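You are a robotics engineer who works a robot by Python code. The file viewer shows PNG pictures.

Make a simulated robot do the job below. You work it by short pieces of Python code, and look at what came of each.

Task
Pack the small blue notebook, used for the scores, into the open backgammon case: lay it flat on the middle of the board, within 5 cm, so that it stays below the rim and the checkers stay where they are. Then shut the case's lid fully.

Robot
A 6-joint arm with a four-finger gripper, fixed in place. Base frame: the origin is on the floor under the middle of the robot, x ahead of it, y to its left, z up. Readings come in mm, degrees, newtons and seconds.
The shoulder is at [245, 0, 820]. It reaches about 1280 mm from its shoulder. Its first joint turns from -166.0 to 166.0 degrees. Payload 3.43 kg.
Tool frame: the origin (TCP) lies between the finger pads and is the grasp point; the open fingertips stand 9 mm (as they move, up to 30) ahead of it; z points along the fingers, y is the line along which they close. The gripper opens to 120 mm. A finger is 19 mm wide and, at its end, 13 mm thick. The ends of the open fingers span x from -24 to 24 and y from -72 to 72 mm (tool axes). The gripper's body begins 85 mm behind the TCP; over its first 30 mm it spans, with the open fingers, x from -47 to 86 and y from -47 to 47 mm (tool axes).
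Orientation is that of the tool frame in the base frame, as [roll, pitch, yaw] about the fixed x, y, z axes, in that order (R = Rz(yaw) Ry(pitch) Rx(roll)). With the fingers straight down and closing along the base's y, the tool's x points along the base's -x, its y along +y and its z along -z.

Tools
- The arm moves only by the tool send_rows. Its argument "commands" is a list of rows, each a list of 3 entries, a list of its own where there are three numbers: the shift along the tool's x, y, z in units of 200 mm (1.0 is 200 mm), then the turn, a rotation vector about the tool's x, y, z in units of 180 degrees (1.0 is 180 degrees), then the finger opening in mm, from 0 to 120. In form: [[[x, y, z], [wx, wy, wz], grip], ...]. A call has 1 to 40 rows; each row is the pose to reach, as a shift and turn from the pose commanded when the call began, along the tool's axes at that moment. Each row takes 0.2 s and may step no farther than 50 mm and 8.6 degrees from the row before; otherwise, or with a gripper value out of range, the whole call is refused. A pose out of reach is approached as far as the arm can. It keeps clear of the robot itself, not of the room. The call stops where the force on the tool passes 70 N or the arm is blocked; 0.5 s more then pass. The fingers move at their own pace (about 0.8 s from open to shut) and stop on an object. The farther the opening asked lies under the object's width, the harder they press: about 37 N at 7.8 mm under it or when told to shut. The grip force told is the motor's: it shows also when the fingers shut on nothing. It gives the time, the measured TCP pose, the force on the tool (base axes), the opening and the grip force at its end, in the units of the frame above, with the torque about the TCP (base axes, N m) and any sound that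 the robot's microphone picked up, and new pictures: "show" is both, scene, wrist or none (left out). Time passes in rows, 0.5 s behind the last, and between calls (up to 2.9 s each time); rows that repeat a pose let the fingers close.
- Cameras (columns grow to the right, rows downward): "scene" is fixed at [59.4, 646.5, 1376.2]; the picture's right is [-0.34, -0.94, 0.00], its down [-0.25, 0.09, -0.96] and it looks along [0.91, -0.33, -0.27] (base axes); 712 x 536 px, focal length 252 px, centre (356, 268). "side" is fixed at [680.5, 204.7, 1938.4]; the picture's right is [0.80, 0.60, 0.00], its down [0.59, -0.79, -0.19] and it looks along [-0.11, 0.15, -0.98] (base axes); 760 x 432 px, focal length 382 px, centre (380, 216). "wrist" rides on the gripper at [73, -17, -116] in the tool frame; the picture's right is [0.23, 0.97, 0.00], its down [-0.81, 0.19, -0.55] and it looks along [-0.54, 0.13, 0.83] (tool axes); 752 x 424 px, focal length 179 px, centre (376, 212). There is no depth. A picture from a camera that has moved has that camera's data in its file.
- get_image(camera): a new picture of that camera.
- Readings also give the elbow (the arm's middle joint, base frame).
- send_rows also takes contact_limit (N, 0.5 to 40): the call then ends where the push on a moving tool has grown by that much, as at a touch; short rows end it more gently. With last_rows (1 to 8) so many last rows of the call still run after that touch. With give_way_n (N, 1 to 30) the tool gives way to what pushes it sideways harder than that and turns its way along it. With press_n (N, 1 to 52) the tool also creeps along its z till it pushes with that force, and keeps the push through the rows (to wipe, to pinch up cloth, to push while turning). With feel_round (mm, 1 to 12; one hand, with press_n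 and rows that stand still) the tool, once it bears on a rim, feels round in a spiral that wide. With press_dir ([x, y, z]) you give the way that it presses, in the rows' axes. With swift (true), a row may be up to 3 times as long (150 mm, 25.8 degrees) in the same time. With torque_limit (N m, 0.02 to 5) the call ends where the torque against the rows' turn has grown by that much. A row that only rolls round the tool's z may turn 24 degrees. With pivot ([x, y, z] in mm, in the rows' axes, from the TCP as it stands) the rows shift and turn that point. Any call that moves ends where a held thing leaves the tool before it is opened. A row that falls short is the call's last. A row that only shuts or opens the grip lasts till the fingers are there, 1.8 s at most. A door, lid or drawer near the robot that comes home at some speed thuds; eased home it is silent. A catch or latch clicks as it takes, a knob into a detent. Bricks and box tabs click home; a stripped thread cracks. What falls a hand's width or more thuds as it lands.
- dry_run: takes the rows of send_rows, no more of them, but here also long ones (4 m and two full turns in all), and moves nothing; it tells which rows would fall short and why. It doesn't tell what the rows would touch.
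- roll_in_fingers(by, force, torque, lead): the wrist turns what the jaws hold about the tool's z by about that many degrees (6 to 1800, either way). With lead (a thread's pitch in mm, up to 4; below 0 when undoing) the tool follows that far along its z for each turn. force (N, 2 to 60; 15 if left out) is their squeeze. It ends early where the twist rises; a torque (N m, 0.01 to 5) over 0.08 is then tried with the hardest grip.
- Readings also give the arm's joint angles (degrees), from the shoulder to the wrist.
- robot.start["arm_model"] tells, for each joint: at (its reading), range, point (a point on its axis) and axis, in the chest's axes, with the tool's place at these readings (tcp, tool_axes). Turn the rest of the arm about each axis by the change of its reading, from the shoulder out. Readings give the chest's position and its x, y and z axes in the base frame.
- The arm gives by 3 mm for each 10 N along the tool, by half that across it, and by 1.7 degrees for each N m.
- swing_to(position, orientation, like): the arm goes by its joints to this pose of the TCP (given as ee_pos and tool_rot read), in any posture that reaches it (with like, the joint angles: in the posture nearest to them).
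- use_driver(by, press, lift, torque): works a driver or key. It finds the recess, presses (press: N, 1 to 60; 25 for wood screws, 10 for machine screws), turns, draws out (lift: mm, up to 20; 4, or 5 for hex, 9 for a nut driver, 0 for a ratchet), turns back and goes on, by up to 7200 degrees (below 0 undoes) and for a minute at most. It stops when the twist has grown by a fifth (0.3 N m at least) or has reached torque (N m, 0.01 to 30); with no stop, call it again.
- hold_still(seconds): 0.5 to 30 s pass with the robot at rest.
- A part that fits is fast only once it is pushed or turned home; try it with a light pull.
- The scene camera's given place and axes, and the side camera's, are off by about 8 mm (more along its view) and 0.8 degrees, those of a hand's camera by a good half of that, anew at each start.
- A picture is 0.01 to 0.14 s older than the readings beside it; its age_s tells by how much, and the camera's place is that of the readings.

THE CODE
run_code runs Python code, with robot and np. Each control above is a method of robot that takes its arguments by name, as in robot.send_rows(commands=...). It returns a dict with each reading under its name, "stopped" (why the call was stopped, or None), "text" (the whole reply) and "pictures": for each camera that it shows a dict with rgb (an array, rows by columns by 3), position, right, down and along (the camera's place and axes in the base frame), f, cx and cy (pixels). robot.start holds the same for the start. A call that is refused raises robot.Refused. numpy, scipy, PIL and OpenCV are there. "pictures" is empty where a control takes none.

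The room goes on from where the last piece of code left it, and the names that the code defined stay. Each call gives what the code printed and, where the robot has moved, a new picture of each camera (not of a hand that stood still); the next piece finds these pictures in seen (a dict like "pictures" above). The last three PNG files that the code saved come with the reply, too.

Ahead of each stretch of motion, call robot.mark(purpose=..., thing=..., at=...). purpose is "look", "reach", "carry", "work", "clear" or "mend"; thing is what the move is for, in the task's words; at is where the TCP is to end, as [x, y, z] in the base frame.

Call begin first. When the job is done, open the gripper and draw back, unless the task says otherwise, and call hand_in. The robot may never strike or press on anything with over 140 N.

Request:
begin()

```text
The code runs in /workdir/runs/start0.
clock: 0.0
ee_pos: [244.4, 424.4, 1326.4]
tool_rot: [179.9, -0.1, 180.0]
contact_force: [-0.2, -0.2, 0.4]
torque: [0.02, -0.02, -0.02]
opening: 119.3
grip_force: 0.0
joint angles: [-92.8, -4.1, 0.0, 54.6, -0.7, 89.9, 92.8]
elbow: [245.7, -36.0, 1318.3]
chest position: [255.9, 1.4, 816.4]
chest axes: [[0.9999, -0.0002, -0.0132], [0.0002, 1.0, 0.0], [0.0132, 0.0, 0.9999]]
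at 0 s; pictures: scene, wrist, side
```

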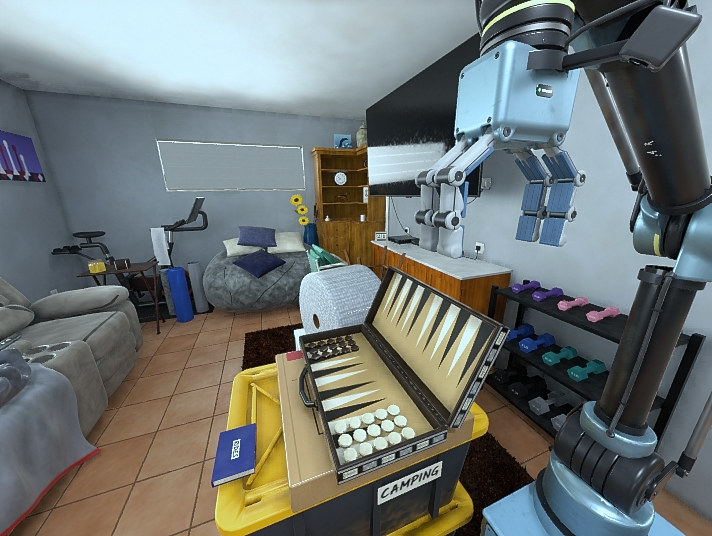

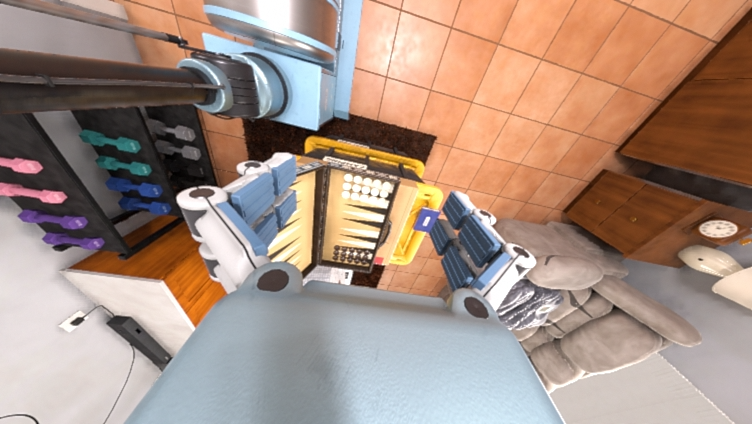

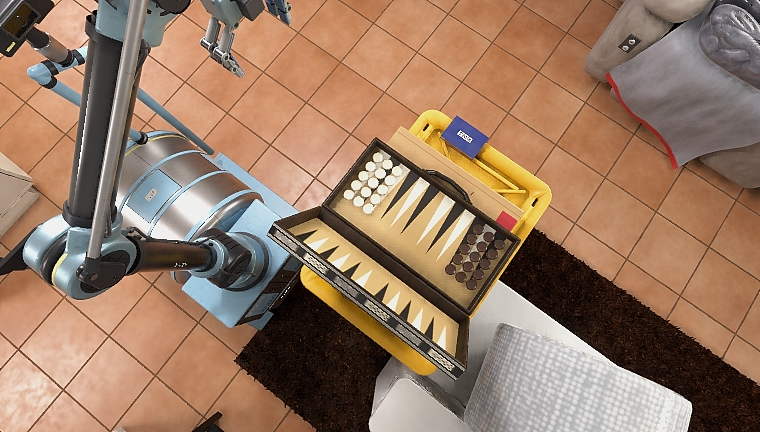

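```python
from PIL import Image
import cv2, json
print(robot.start.keys())
print(robot.start['arm_model'])
P=robot.start['pictures']
for k,v in P.items():
    print(k,{a:b for a,b in v.items() if a!='rgb'})
def crop(pic,box,s,name):
    im=Image.fromarray(np.asarray(pic['rgb']).astype(np.uint8)).crop(box)
    im=im.resize((im.width*s,im.height*s),Image.BICUBIC); im.save(name)
crop(P['scene'],(190,250,530,536),4,'a.png')
crop(P['side'],(250,90,570,400),4,'b.png')
crop(P['wrist'],(240,120,480,300),5,'c.png')
```

```text
dict_keys(['stopped', 'text', 'clock', 'ee_pos', 'tool_rot', 'contact_force', 'torque', 'opening', 'grip_force', 'joint angles', 'elbow', 'chest position', 'chest axes', 'pictures', 'arm_model'])
{'at': [-92.82, -4.06, 0.0, 54.59, -0.68, 89.91, 92.81], 'range': [[-164.0, 164.0], [-52.0, 84.0], [0.0, 0.0], [28.0, 167.0], [-164.0, 164.0], [-115.0, 115.0], [-172.0, 172.0]], 'point': [[-8.7, 0.0, -156.6], [-10.9, 0.0, 3.4], [-12.3, -10.6, 152.5], [-15.7, -35.3, 500.3], [-36.8, 324.3, 756.1], [-41.7, 424.2, 756.0], [-40.1, 424.4, 691.0]], 'axis': [[0.0132, 0.0, -0.9999], [0.0, 0.0, 0.0], [0.0, 0.0, 0.0], [0.0, 0.0, 0.0], [-0.0492, 0.9988, -0.0006], [-0.9985, -0.0492, -0.025], [0.0249, 0.0023, -0.9997]], 'slides': [False, False, False, False, False, False, False], 'tcp': [-35.6, 424.8, 513.1], 'tool_axes': [[-0.9997, -0.0002, -0.0249], [-0.0002, 1.0, 0.0022], [0.0249, 0.0023, -0.9997]]}
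scene {'position': array([  59.4,  646.5, 1376.2]), 'right': array([-0.3448, -0.9387,  0.    ]), 'down': array([-0.2493,  0.0916, -0.9641]), 'along': array([ 0.905 , -0.3324, -0.2656]), 'f': 252.4, 'cx': 356.0, 'cy': 268.0, 'age_s': 0.023}
wrist {'position': array([ 171.9,  407.1, 1442.6]), 'right': array([-0.2312,  0.9729,  0.0027]), 'down': array([0.8112, 0.1912, 0.5527]), 'along': array([ 0.5372,  0.1299, -0.8333]), 'f': 179.4, 'cx': 376.0, 'cy': 212.0, 'age_s': 0.031}
side {'position': array([ 680.5,  204.7, 1938.4]), 'right': array([0.8011, 0.5986, 0.    ]), 'down': array([ 0.5878, -0.7866, -0.1889]), 'along': array([-0.113 ,  0.1513, -0.982 ]), 'f': 381.8, 'cx': 380.0, 'cy': 216.0, 'age_s': 0.038}
at 0 s; pictures: a.png, b.png, c.png
```

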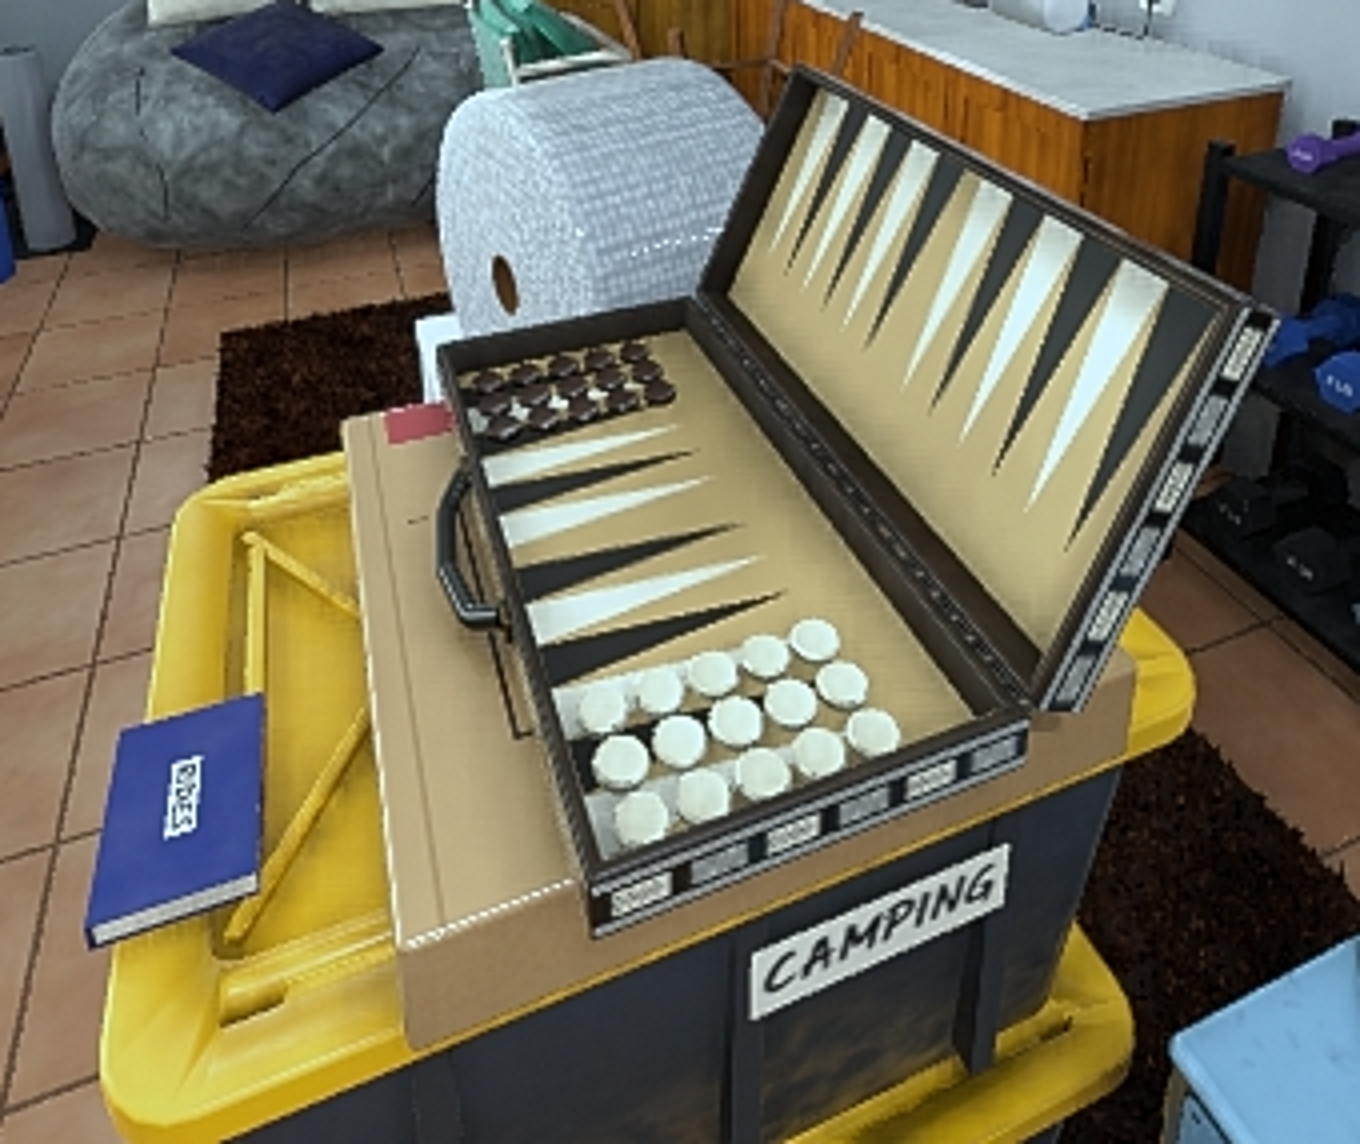

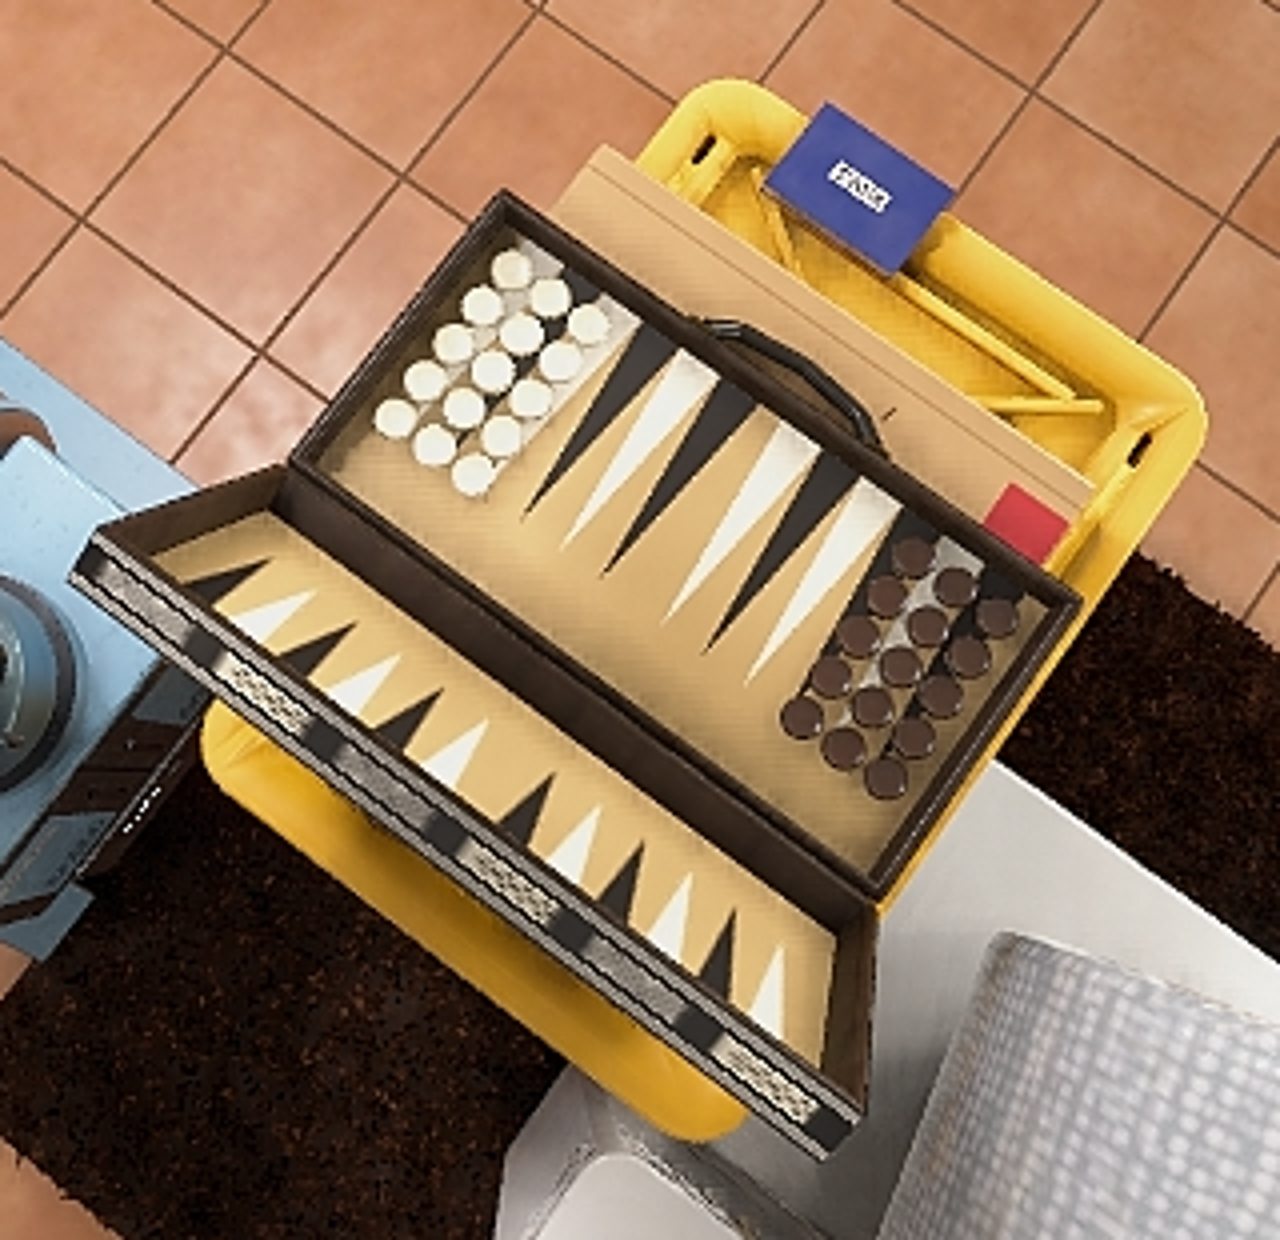

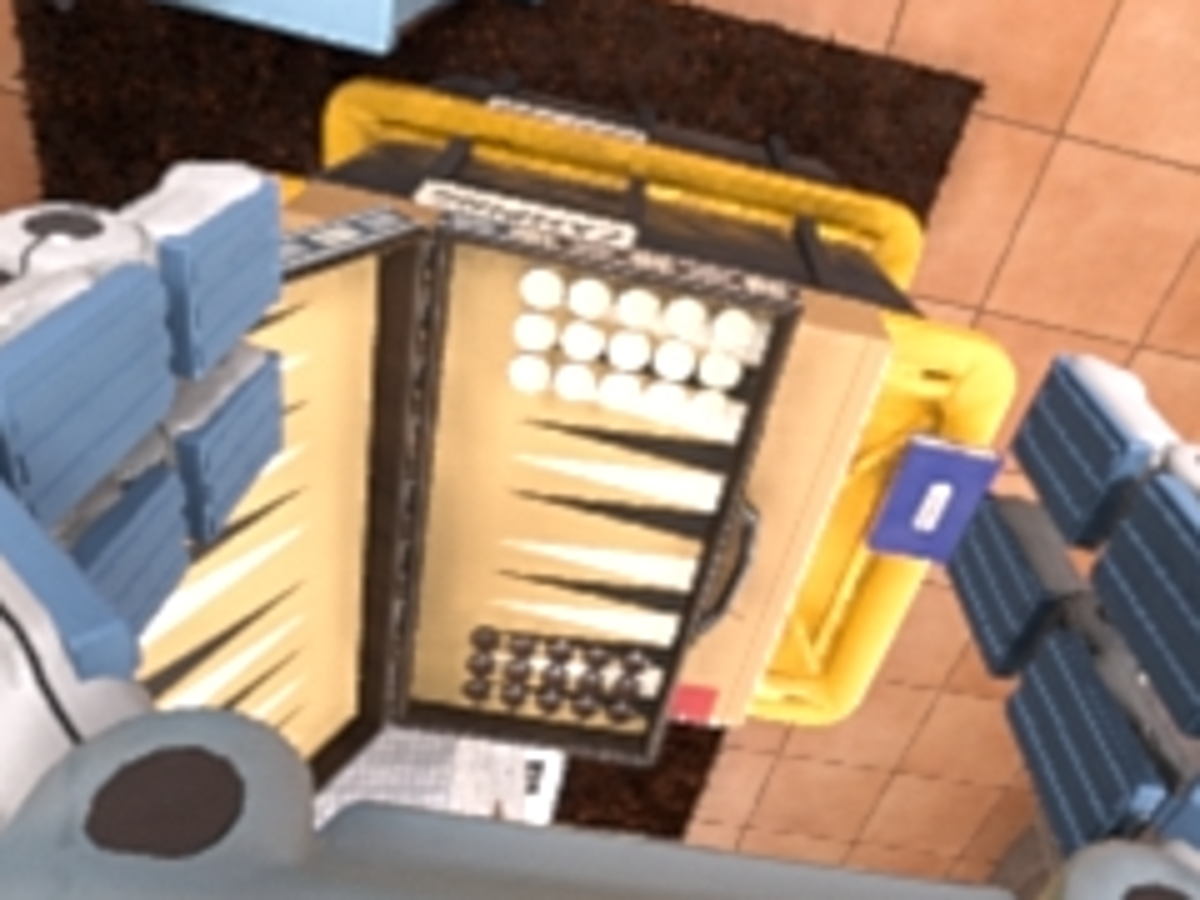

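```python
from scipy.spatial.transform import Rotation as Rot
def ray(p,uv):
    d=np.array(p['along'])+np.array(p['right'])*(uv[0]-p['cx'])/p['f']+np.array(p['down'])*(uv[1]-p['cy'])/p['f']
    return np.array(p['position'],float),d/np.linalg.norm(d)
def proj(p,X):
    d=np.array(X,float)-p['position']; z=d@p['along']
    return np.array([p['cx']+p['f']*(d@p['right'])/z,p['cy']+p['f']*(d@p['down'])/z])
def tri(obs):
    A=np.zeros((3,3));b=np.zeros(3)
    for p,uv in obs:
        o,d=ray(p,uv);M=np.eye(3)-np.outer(d,d);A+=M;b+=M@o
    X=np.linalg.solve(A,b)
    return X,[np.round(proj(p,X)-uv,1) for p,uv in obs]
def onz(p,uv,z):
    o,d=ray(p,uv);return o+d*(z-o[2])/d[2]
sc=lambda u,v:np.array([190+u/4,250+v/4]); sd=lambda u,v:np.array([250+u/4,90+v/4]); wr=lambda u,v:np.array([240+u/5,120+v/5])
pts={'fn':(sc(590,880),sd(502,190),wr(800,300)),
'ff':(sc(438,345),sd(1083,598),wr(655,765)),
'hn':(sc(1030,705),sd(288,462),wr(440,228)),
'hf':(sc(697,292),sd(878,895),wr(395,722)),
'ln':(sc(1250,298),sd(98,527),None),
'lf':(sc(797,66),sd(865,1112),None),
'lno':(sc(1278,316),sd(68,577),None),
'n1':(sc(87,925),sd(827,101),wr(1001,458)),
'n2':(sc(258,873),sd(764,182),wr(910,441)),
'n3':(sc(263,692),sd(891,275),wr(868,547)),
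'n4':(sc(120,730),sd(956,192),wr(948,563)),
'box1':(sc(400,945),sd(605,146),wr(890,342)),
'box2':(sc(343,422),sd(1100,487),wr(745,722)),
't1':(sc(785,593),sd(522,520),wr(520,420)),
't3':(sc(745,523),sd(602,578),wr(508,491)),
't5':(sc(697,451),sd(706,654),wr(495,571)),
'w1':(sc(814,638),sd(473,474),wr(529,374)),
'w2':(sc(641,816),sd(512,269),wr(735,329)),
}
for k,v in pts.items():
    obs=[(P[c],uv) for c,uv in zip(['scene','side','wrist'],v) if uv is not None]
    X,r=tri(obs);print(k,X.round(1),r, tri(obs[:2])[0].round(1))
```

```text
fn [404.1 550.8 871.5] [array([3.2, 5. ]), array([-0.3, -0.2]), array([0.5, 3.1])] [408.4 552.1 877.9]
ff [912.8 554.7 873.2] [array([0.4, 2.8]), array([ 0.1, -1.3]), array([-0.9,  2.3])] [914.  552.1 882.6]
hn [406.4 298.  878.2] [array([1.7, 4.1]), array([ 0.5, -1.5]), array([-1.9,  2.5])] [411.3 295.4 883.1]
hf [908.3 298.6 879.1] [array([0.2, 3.6]), array([-0.9, -1.2]), array([-1.5,  3.5])] [909.6 297.4 893.8]
ln [ 409.4  183.5 1116.5] [array([ 0.4, -0. ]), array([ 0.3, -0. ])] [ 409.4  183.5 1116.5]
lf [ 917.4  187.3 1116.2] [array([1. , 0.2]), array([ 1.7, -0.7])] [ 917.4  187.3 1116.2]
lno [ 410.7  153.4 1099.4] [array([ 1.8, -0. ]), array([ 1.7, -0.1])] [ 410.7  153.4 1099.4]
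n1 [545.8 799.5 774.1] [array([1.2, 4.2]), array([-0.9,  0.7]), array([0.9, 2.4])] [548.  799.8 783.3]
n2 [545.3 712.  773.8] [array([1.5, 3.1]), array([-0.6,  0.6]), array([0.9, 1.9])] [547.1 713.2 781.1]
n3 [670.7 712.2 774.3] [array([0.8, 3.4]), array([-0.2, -0.6]), array([-0.3,  2. ])] [673.4 710.7 781.8]
n4 [673.6 800.1 772.4] [array([0.9, 3.6]), array([-0.6,  0.1]), array([0.4, 2.2])] [675.6 799.4 781.4]
box1 [436.1 638.9 830.8] [array([2.5, 4.7]), array([-0.5,  0.3]), array([0.8, 2.7])] [439.4 640.3 838.2]
box2 [886.9 644.8 827.2] [array([0.3, 3.5]), array([-0.7, -0.8]), array([-0.6,  2.8])] [888.7 642.2 838.8]
t1 [561.9 368.8 842. ] [array([1.8, 3.2]), array([ 0.6, -1.1]), array([-0.8,  2.2])] [565.5 367.8 848.1]
t3 [633.  368.1 842.7] [array([1.1, 3.1]), array([ 0.1, -1. ]), array([-0.9,  2.3])] [636.4 366.9 850. ]
t5 [725.4 368.6 840.9] [array([1.2, 3.1]), array([ 0.1, -1. ]), array([-0.8,  2.5])] [728.3 367.8 849.7]
w1 [514.  372.2 850.9] [array([2.1, 3.2]), array([ 0.4, -0.8]), array([-0.4,  2.2])] [517.6 372.1 856.3]
w2 [442.5 513.6 850.9] [array([2.2, 3.8]), array([ 0.1, -0.6]), array([-0.1,  2.2])] [446.2 513.7 855.7]
at 0 s; pictures: none, as the robot has not moved
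```

```python
def avg_img(cam,n=6):
    ims=[]
    for i in range(n):
        r=robot.get_image(camera=cam); p=r['pictures'][cam]; ims.append(np.asarray(p['rgb']).astype(float))
    p=dict(p); p['rgb']=np.mean(ims,0).round().astype(np.uint8); return p
crop(P['scene'],(400,100,600,270),6,'a.png')
crop(P['scene'],(200,410,290,500),12,'b.png')
crop(P['side'],(420,100,510,175),12,'c.png')
```

```text
at 0 s; pictures: a.png, b.png, c.png
```

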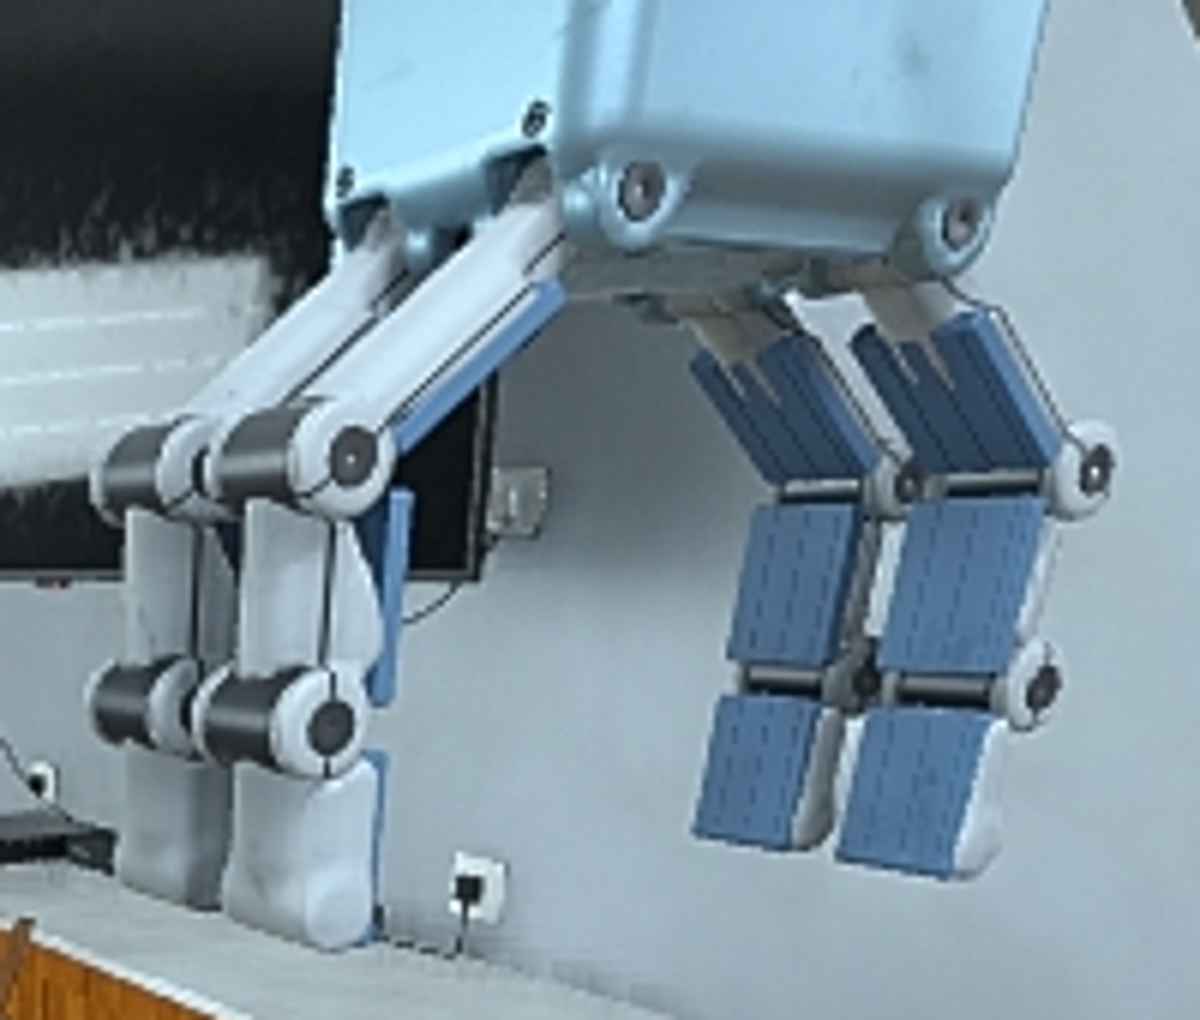

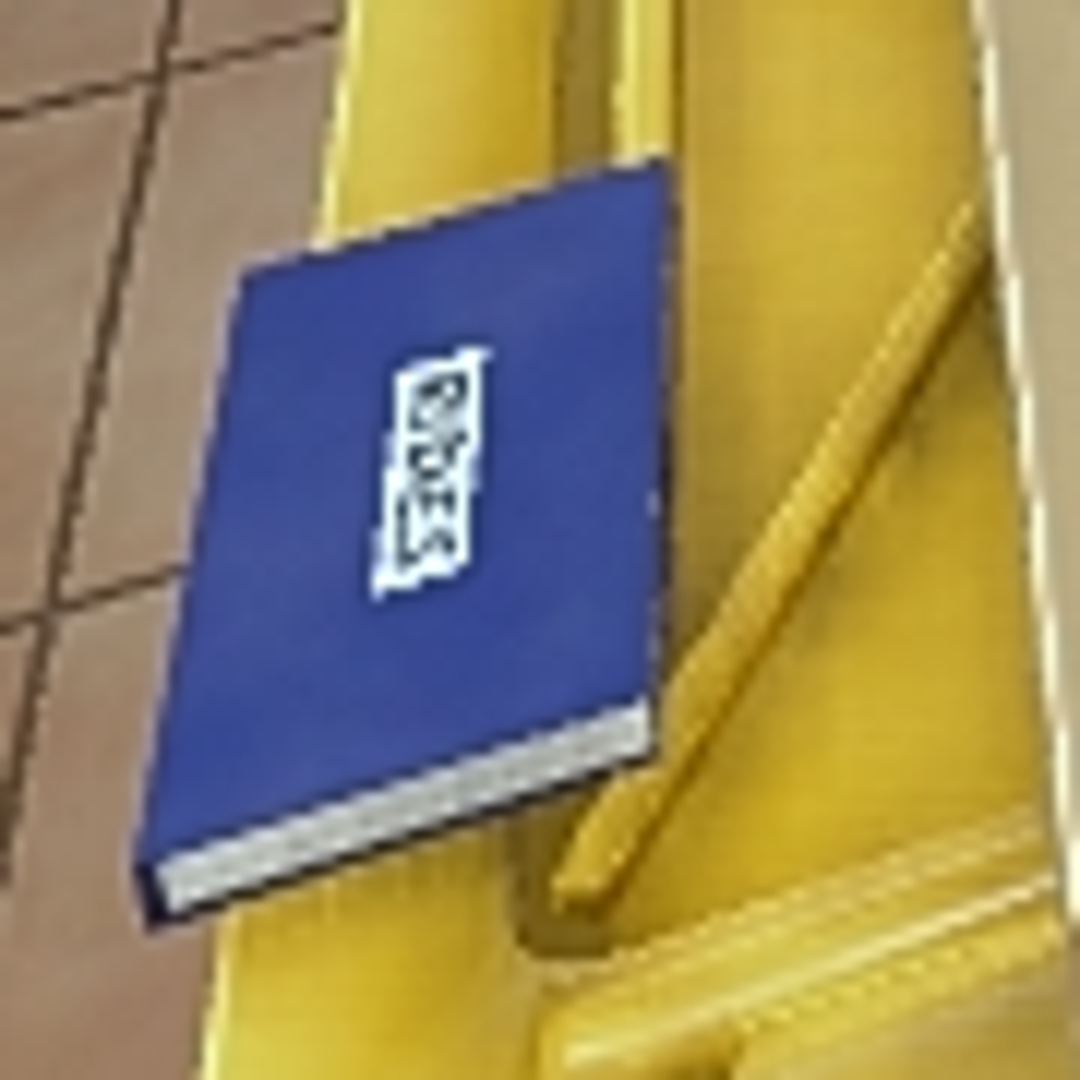

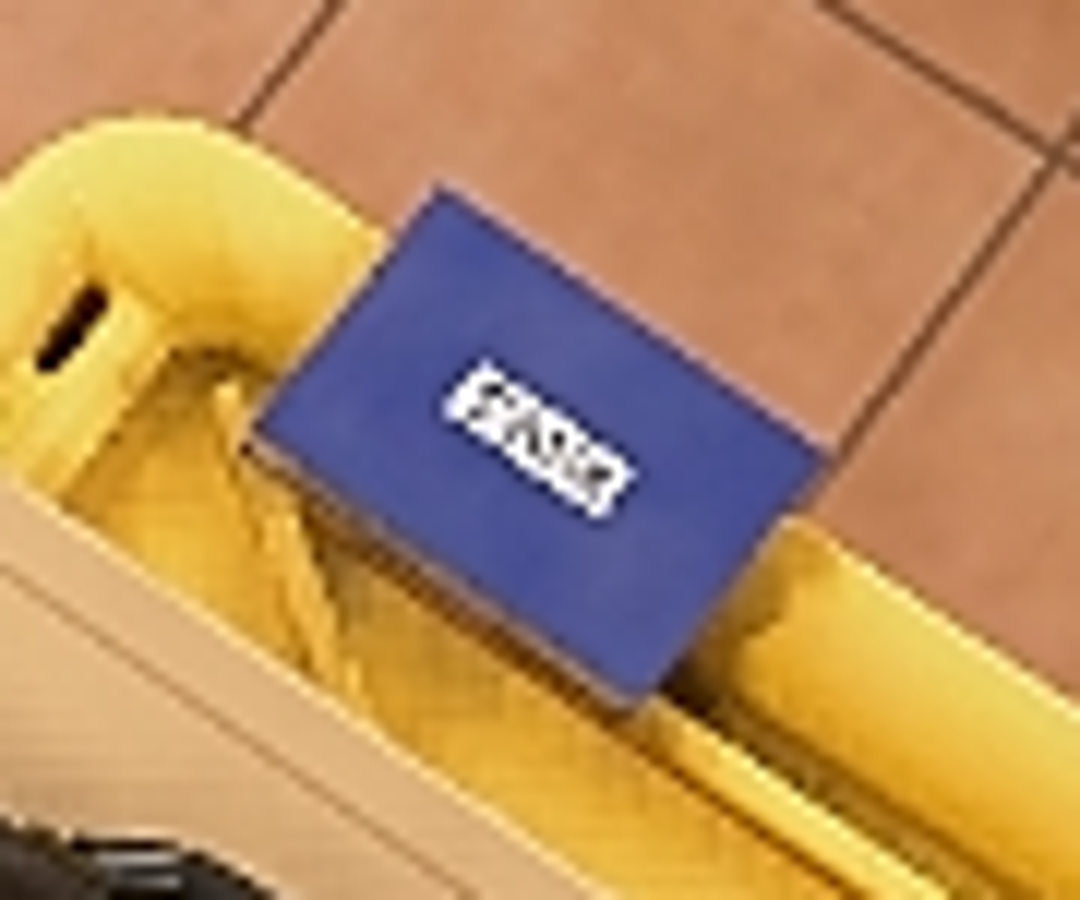

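```python
def onx(p,uv,x):
    o,d=ray(p,uv);return o+d*(x-o[0])/d[0]
f6=lambda u,v:np.array([400+u/6,100+v/6])
T0=np.array(robot.start['ee_pos'])
for n,uv,x in [('pivL',(641,190),215),('pivR',(962,222),215),('k1L',(353,458),221),('k1R',(1097,470),221),('k2L',(333,727),221),('k2R',(1044,686),221),('tipL',(378,940),221),('tipR',(950,878),221),('tipRfar',(692,835),268)]:
    print(n,(onx(P['scene'],f6(*uv),x)-T0).round(1))

def Rm(rpy): return Rot.from_euler('xyz',rpy,degrees=True)
state={'p':np.array(robot.start['ee_pos'],float),'R':Rm(robot.start['tool_rot'])}
def rows_from(poses,p0=None,R0=None):
    p0=state['p'] if p0 is None else p0; R0=state['R'] if R0 is None else R0
    return [[list(map(float,R0.inv().apply(np.array(p)-p0)/200)),list(map(float,(R0.inv()*R).as_rotvec()/np.pi)),float(g)] for p,R,g in poses]
def steps(poses):
    ps=[state['p']]+[np.array(q[0]) for q in poses]; Rs=[state['R']]+[q[1] for q in poses]
    return [round(float(np.linalg.norm(ps[i+1]-ps[i])),1) for i in range(len(poses))],[round(float(np.degrees((Rs[i].inv()*Rs[i+1]).magnitude())),1) for i in range(len(poses))]
def go(poses,**kw):
    r=robot.send_rows(commands=rows_from(poses),**kw)
    state['p']=np.array(r['ee_pos'],float); state['R']=Rm(r['tool_rot']); print(r['text']); return r
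def prof(n,a=0.25,b=0.25):
    t=(np.arange(n)+0.5)/n; v=np.minimum(1,np.minimum(t/a if a else 1,(1-t)/b if b else 1)); s=np.cumsum(v); return s/s[-1]
def bez(ctrl,s):
    from math import comb
    c=np.array(ctrl,float);n=len(c)-1;t=np.linspace(0,1,600)
    B=sum(comb(n,i)*((1-t)**(n-i)*t**i)[:,None]*c[i] for i in range(n+1))
    L=np.r_[0,np.cumsum(np.linalg.norm(np.diff(B,axis=0),axis=1))]
    return np.stack([np.interp(np.array(s)*L[-1],L,B[:,k]) for k in range(3)],1)
def slerp(Ra,Rb,s): return Ra*Rot.from_rotvec((Ra.inv()*Rb).as_rotvec()*s)
Rdown=Rm([180,0,180])
s=prof(19)
path=bez([state['p'],[560,720,1130],[609,756,1000],[609,756,835]],s)
poses=[(p,slerp(state['R'],Rdown,si),120) for p,si in zip(path,s)]
print(steps(poses))
print(robot.dry_run(commands=rows_from(poses))['text'])
```

```text
pivL [-29.4  46.1  97.4]
pivR [-29.4 -12.7  98.2]
k1L [-23.4  80.7  65.8]
k1R [-23.4 -63.6  68. ]
k2L [-23.4  79.5  32.6]
k2R [-23.4 -62.5  35. ]
tipL [-23.4  68.    3.1]
tipR [-23.4 -49.6   4.3]
tipRfar [ 23.6 -50.5   4.5]
([5.5, 16.4, 27.3, 38.3, 49.2, 52.0, 52.0, 52.0, 52.0, 52.0, 51.9, 51.9, 51.9, 51.9, 49.2, 38.3, 27.3, 16.4, 5.5], [0.0, 0.0, 0.0, 0.0, 0.0, 0.0, 0.0, 0.0, 0.0, 0.0, 0.0, 0.0, 0.0, 0.0, 0.0, 0.0, 0.0, 0.0, 0.0])
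every row is in reach
at 0 s; pictures: scene, wrist, side
```

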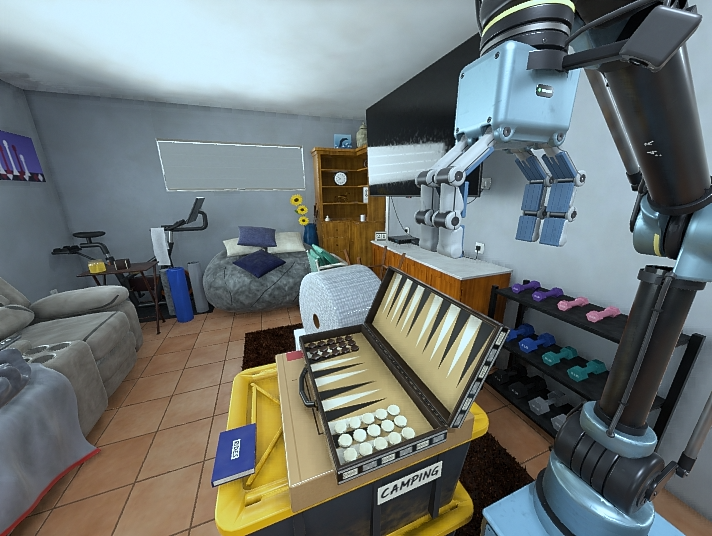

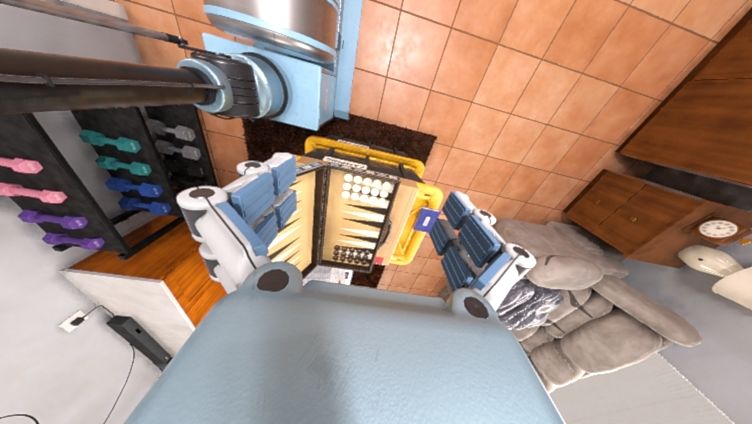

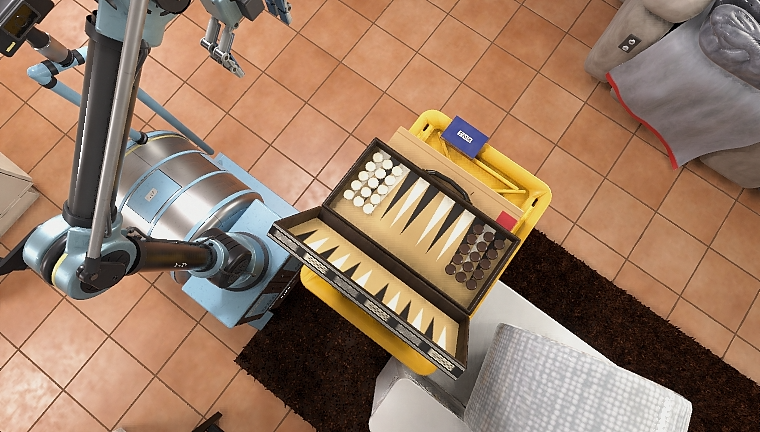

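```python
from PIL import ImageDraw
def overlay(pic,box,s,name,lines=[],points=[]):
    im=Image.fromarray(np.asarray(pic['rgb']).astype(np.uint8)).crop(box)
    im=im.resize((im.width*s,im.height*s),Image.BICUBIC); d=ImageDraw.Draw(im)
    f=lambda X:tuple((proj(pic,X)-np.array(box[:2]))*s)
    for L,c in lines: d.line([f(X) for X in L],fill=c,width=1)
    for X,c in points:
        u,v=f(X); d.ellipse([u-3,v-3,u+3,v+3],outline=c)
    im.save(name)
S=np.array([245,0,820.]);E=np.array(robot.start['elbow']);W=np.array([244,425,1572.])
ex=np.array([1,0.0,0])
lines=[([S,E,W,T0],'red'),([S+ex*68,E+ex*68],'lime'),([S+ex*40,E+ex*40],'yellow')]
q=S+(E-S)*375/500
lines.append(([q,q+ex*68],'lime'))
overlay(P['scene'],(520,120,712,536),3,'a.png',lines)
overlay(P['side'],(0,130,330,340),4,'b.png',lines)
overlay(P['wrist'],(0,0,376,212),3,'c.png',[([S,q],'red'),([S+ex*68,q+ex*68,q],'lime'),([S+ex*40,q+ex*40],'yellow')])
```

```text
at 0 s; pictures: a.png, b.png, c.png
```

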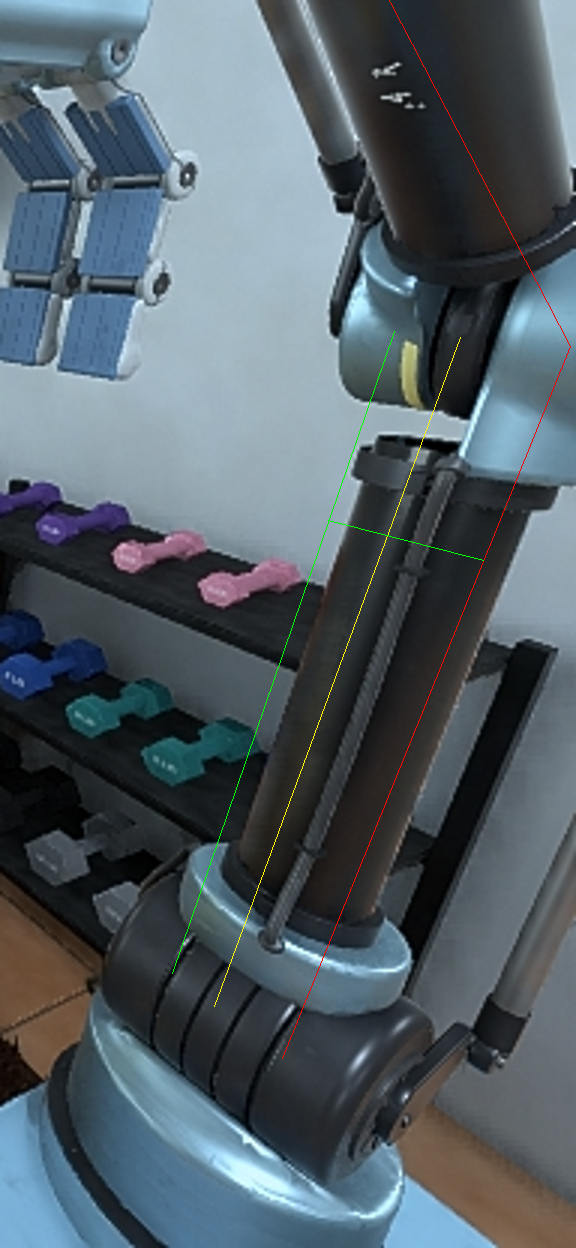

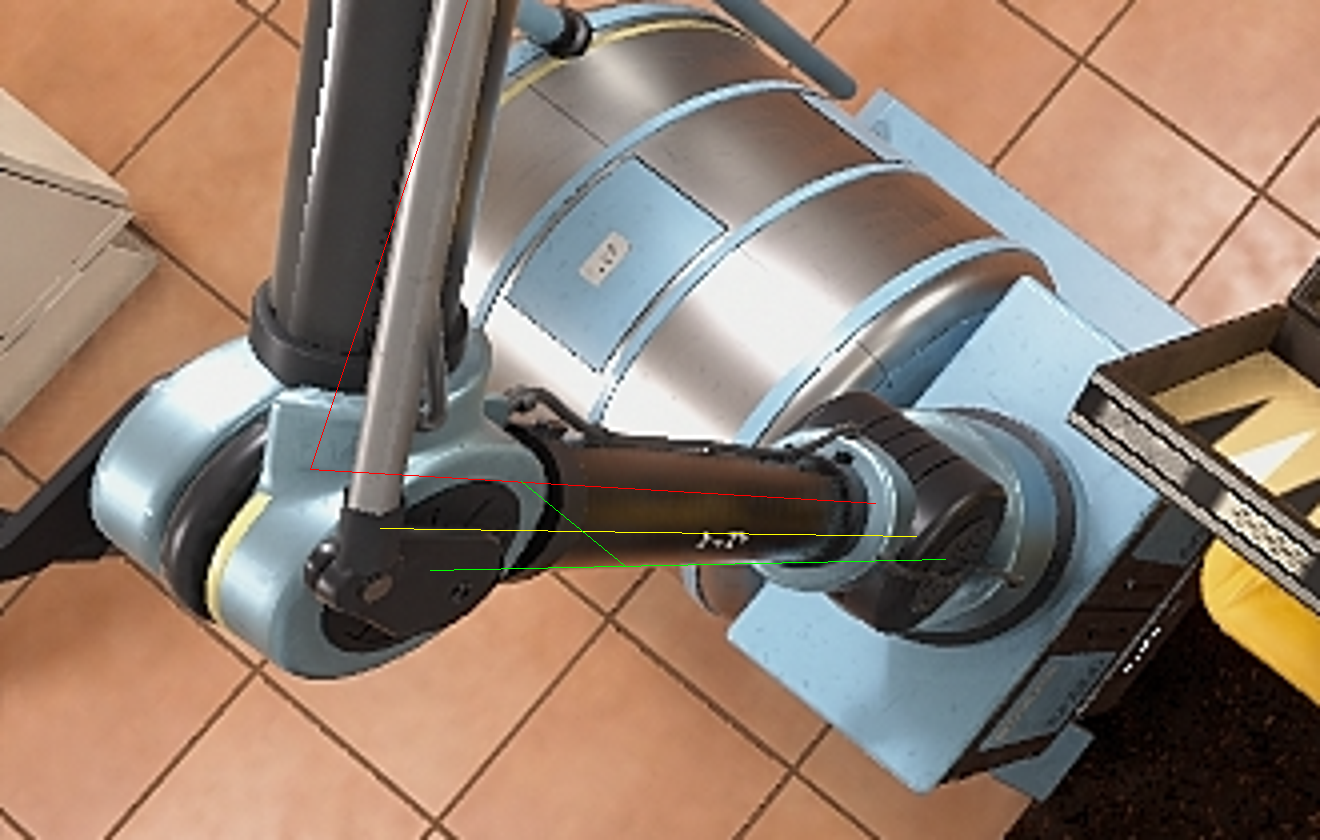

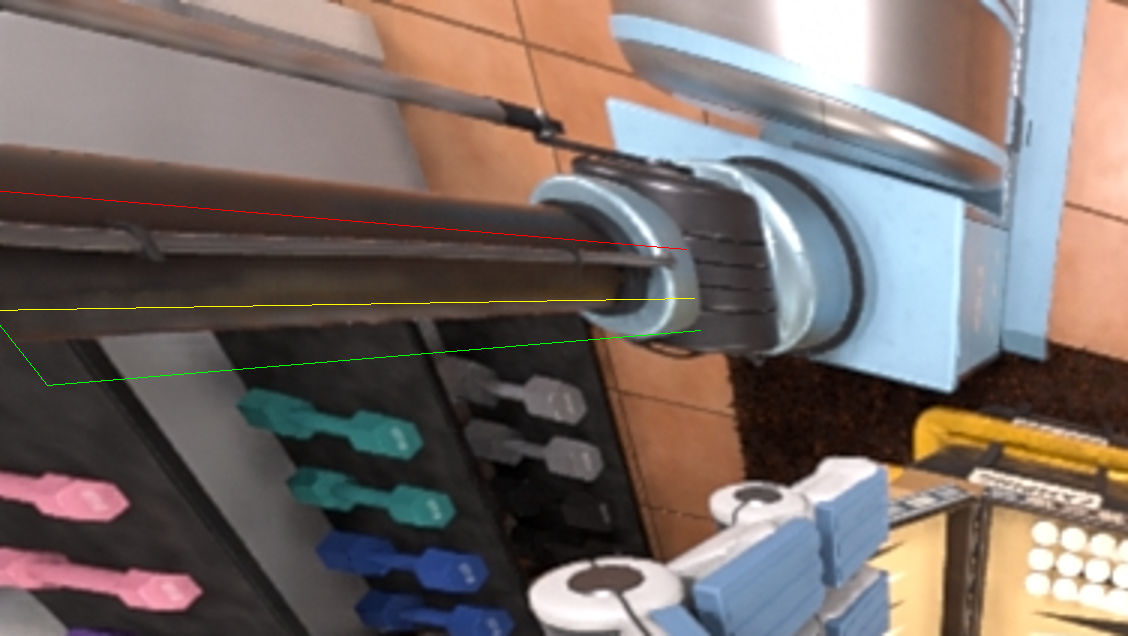

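```python
Rg=Rot.from_euler('y',-10,degrees=True)*Rdown
print(Rg.as_matrix().round(3))
pre=np.array([579,756,850.])
s=prof(21)
path=bez([state['p'],[480,700,1150],pre-150*Rg.apply([0,0,1]),pre],s)
poses=[(p,slerp(state['R'],Rg,min(1,si/0.7)),120) for p,si in zip(path,s)]
print(steps(poses))
d=robot.dry_run(commands=rows_from(poses))['text'];print(d)
if 'every row' in d:
    robot.mark(purpose='reach',thing='small blue notebook',at=pre.tolist())
    r1=go(poses)
```

```text
[[-0.985  0.     0.174]
 [ 0.     1.     0.   ]
 [-0.174  0.    -0.985]]
([4.2, 12.7, 21.2, 29.6, 38.1, 44.4, 44.4, 44.4, 44.4, 44.4, 44.4, 44.4, 44.4, 44.4, 44.4, 44.4, 38.1, 29.6, 21.2, 12.7, 4.2], [0.1, 0.3, 0.4, 0.6, 0.8, 0.9, 0.9, 0.9, 0.9, 0.9, 0.9, 0.9, 0.9, 0.6, 0.0, 0.0, 0.0, 0.0, 0.0, 0.0, 0.0])
every row is in reach
clock: 5.2
ee_pos: [577.8, 756.8, 852.4]
tool_rot: [179.9, 10.1, -179.9]
contact_force: [-0.8, -0.5, -0.2]
torque: [-0.01, -0.02, 0.0]
opening: 119.3
grip_force: 0.1
joint angles: [-69.9, 34.6, 0.0, 107.3, -10.2, 86.2, 70.1]
elbow: [343.7, 268.6, 1231.5]
joints allow a turn about the tool's z of: [100.0, -240.0]
chest position: [255.6, 1.5, 816.3]
chest axes: [[0.9999, -0.0001, -0.0133], [0.0001, 1.0, -0.0001], [0.0133, 0.0001, 0.9999]]
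at 5 s; pictures: scene, wrist, side
```

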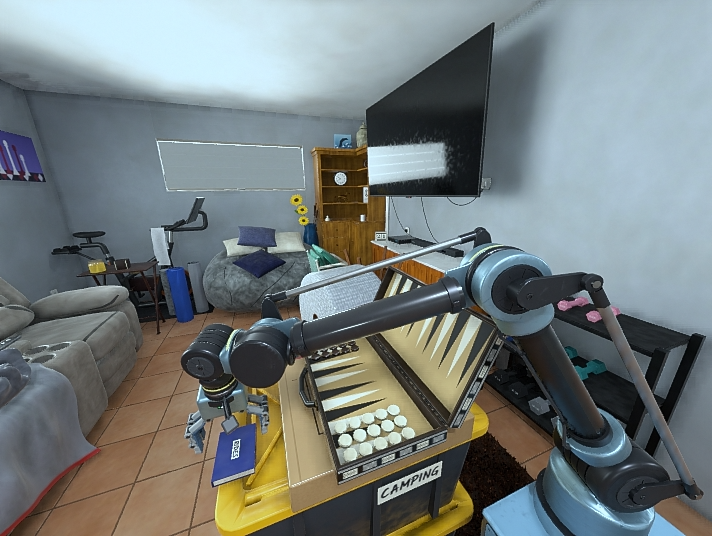

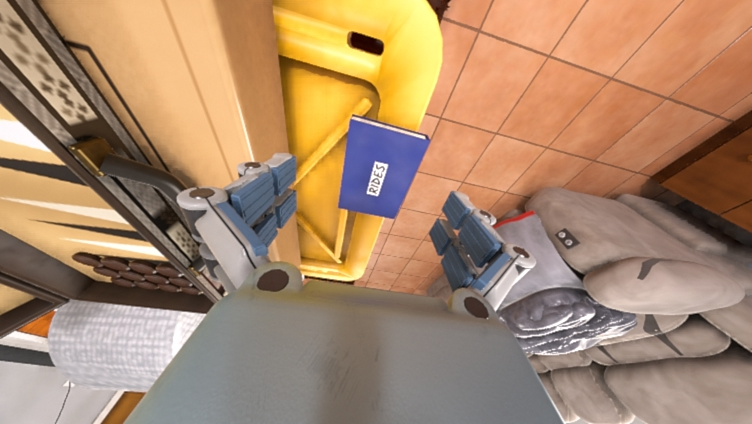

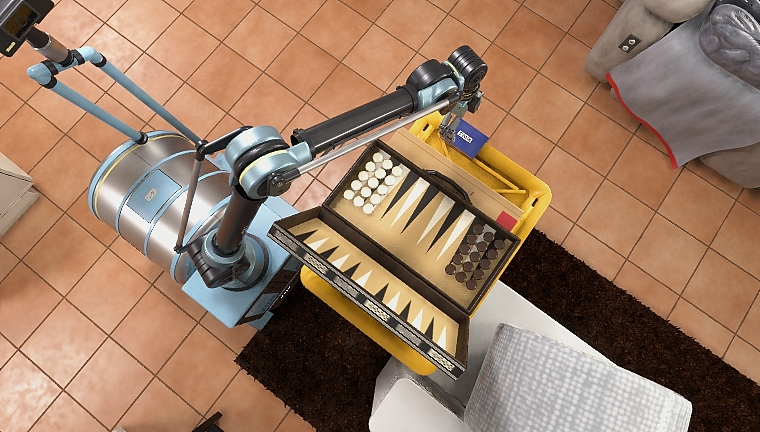

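```python
P1=dict(seen)
crop(P1['wrist'],(320,100,450,230),8,'a.png')
crop(P1['wrist'],(200,130,540,320),4,'b.png')
crop(P1['scene'],(170,370,300,500),8,'c.png')
```

```text
at 5 s; pictures: a.png, b.png, c.png
```

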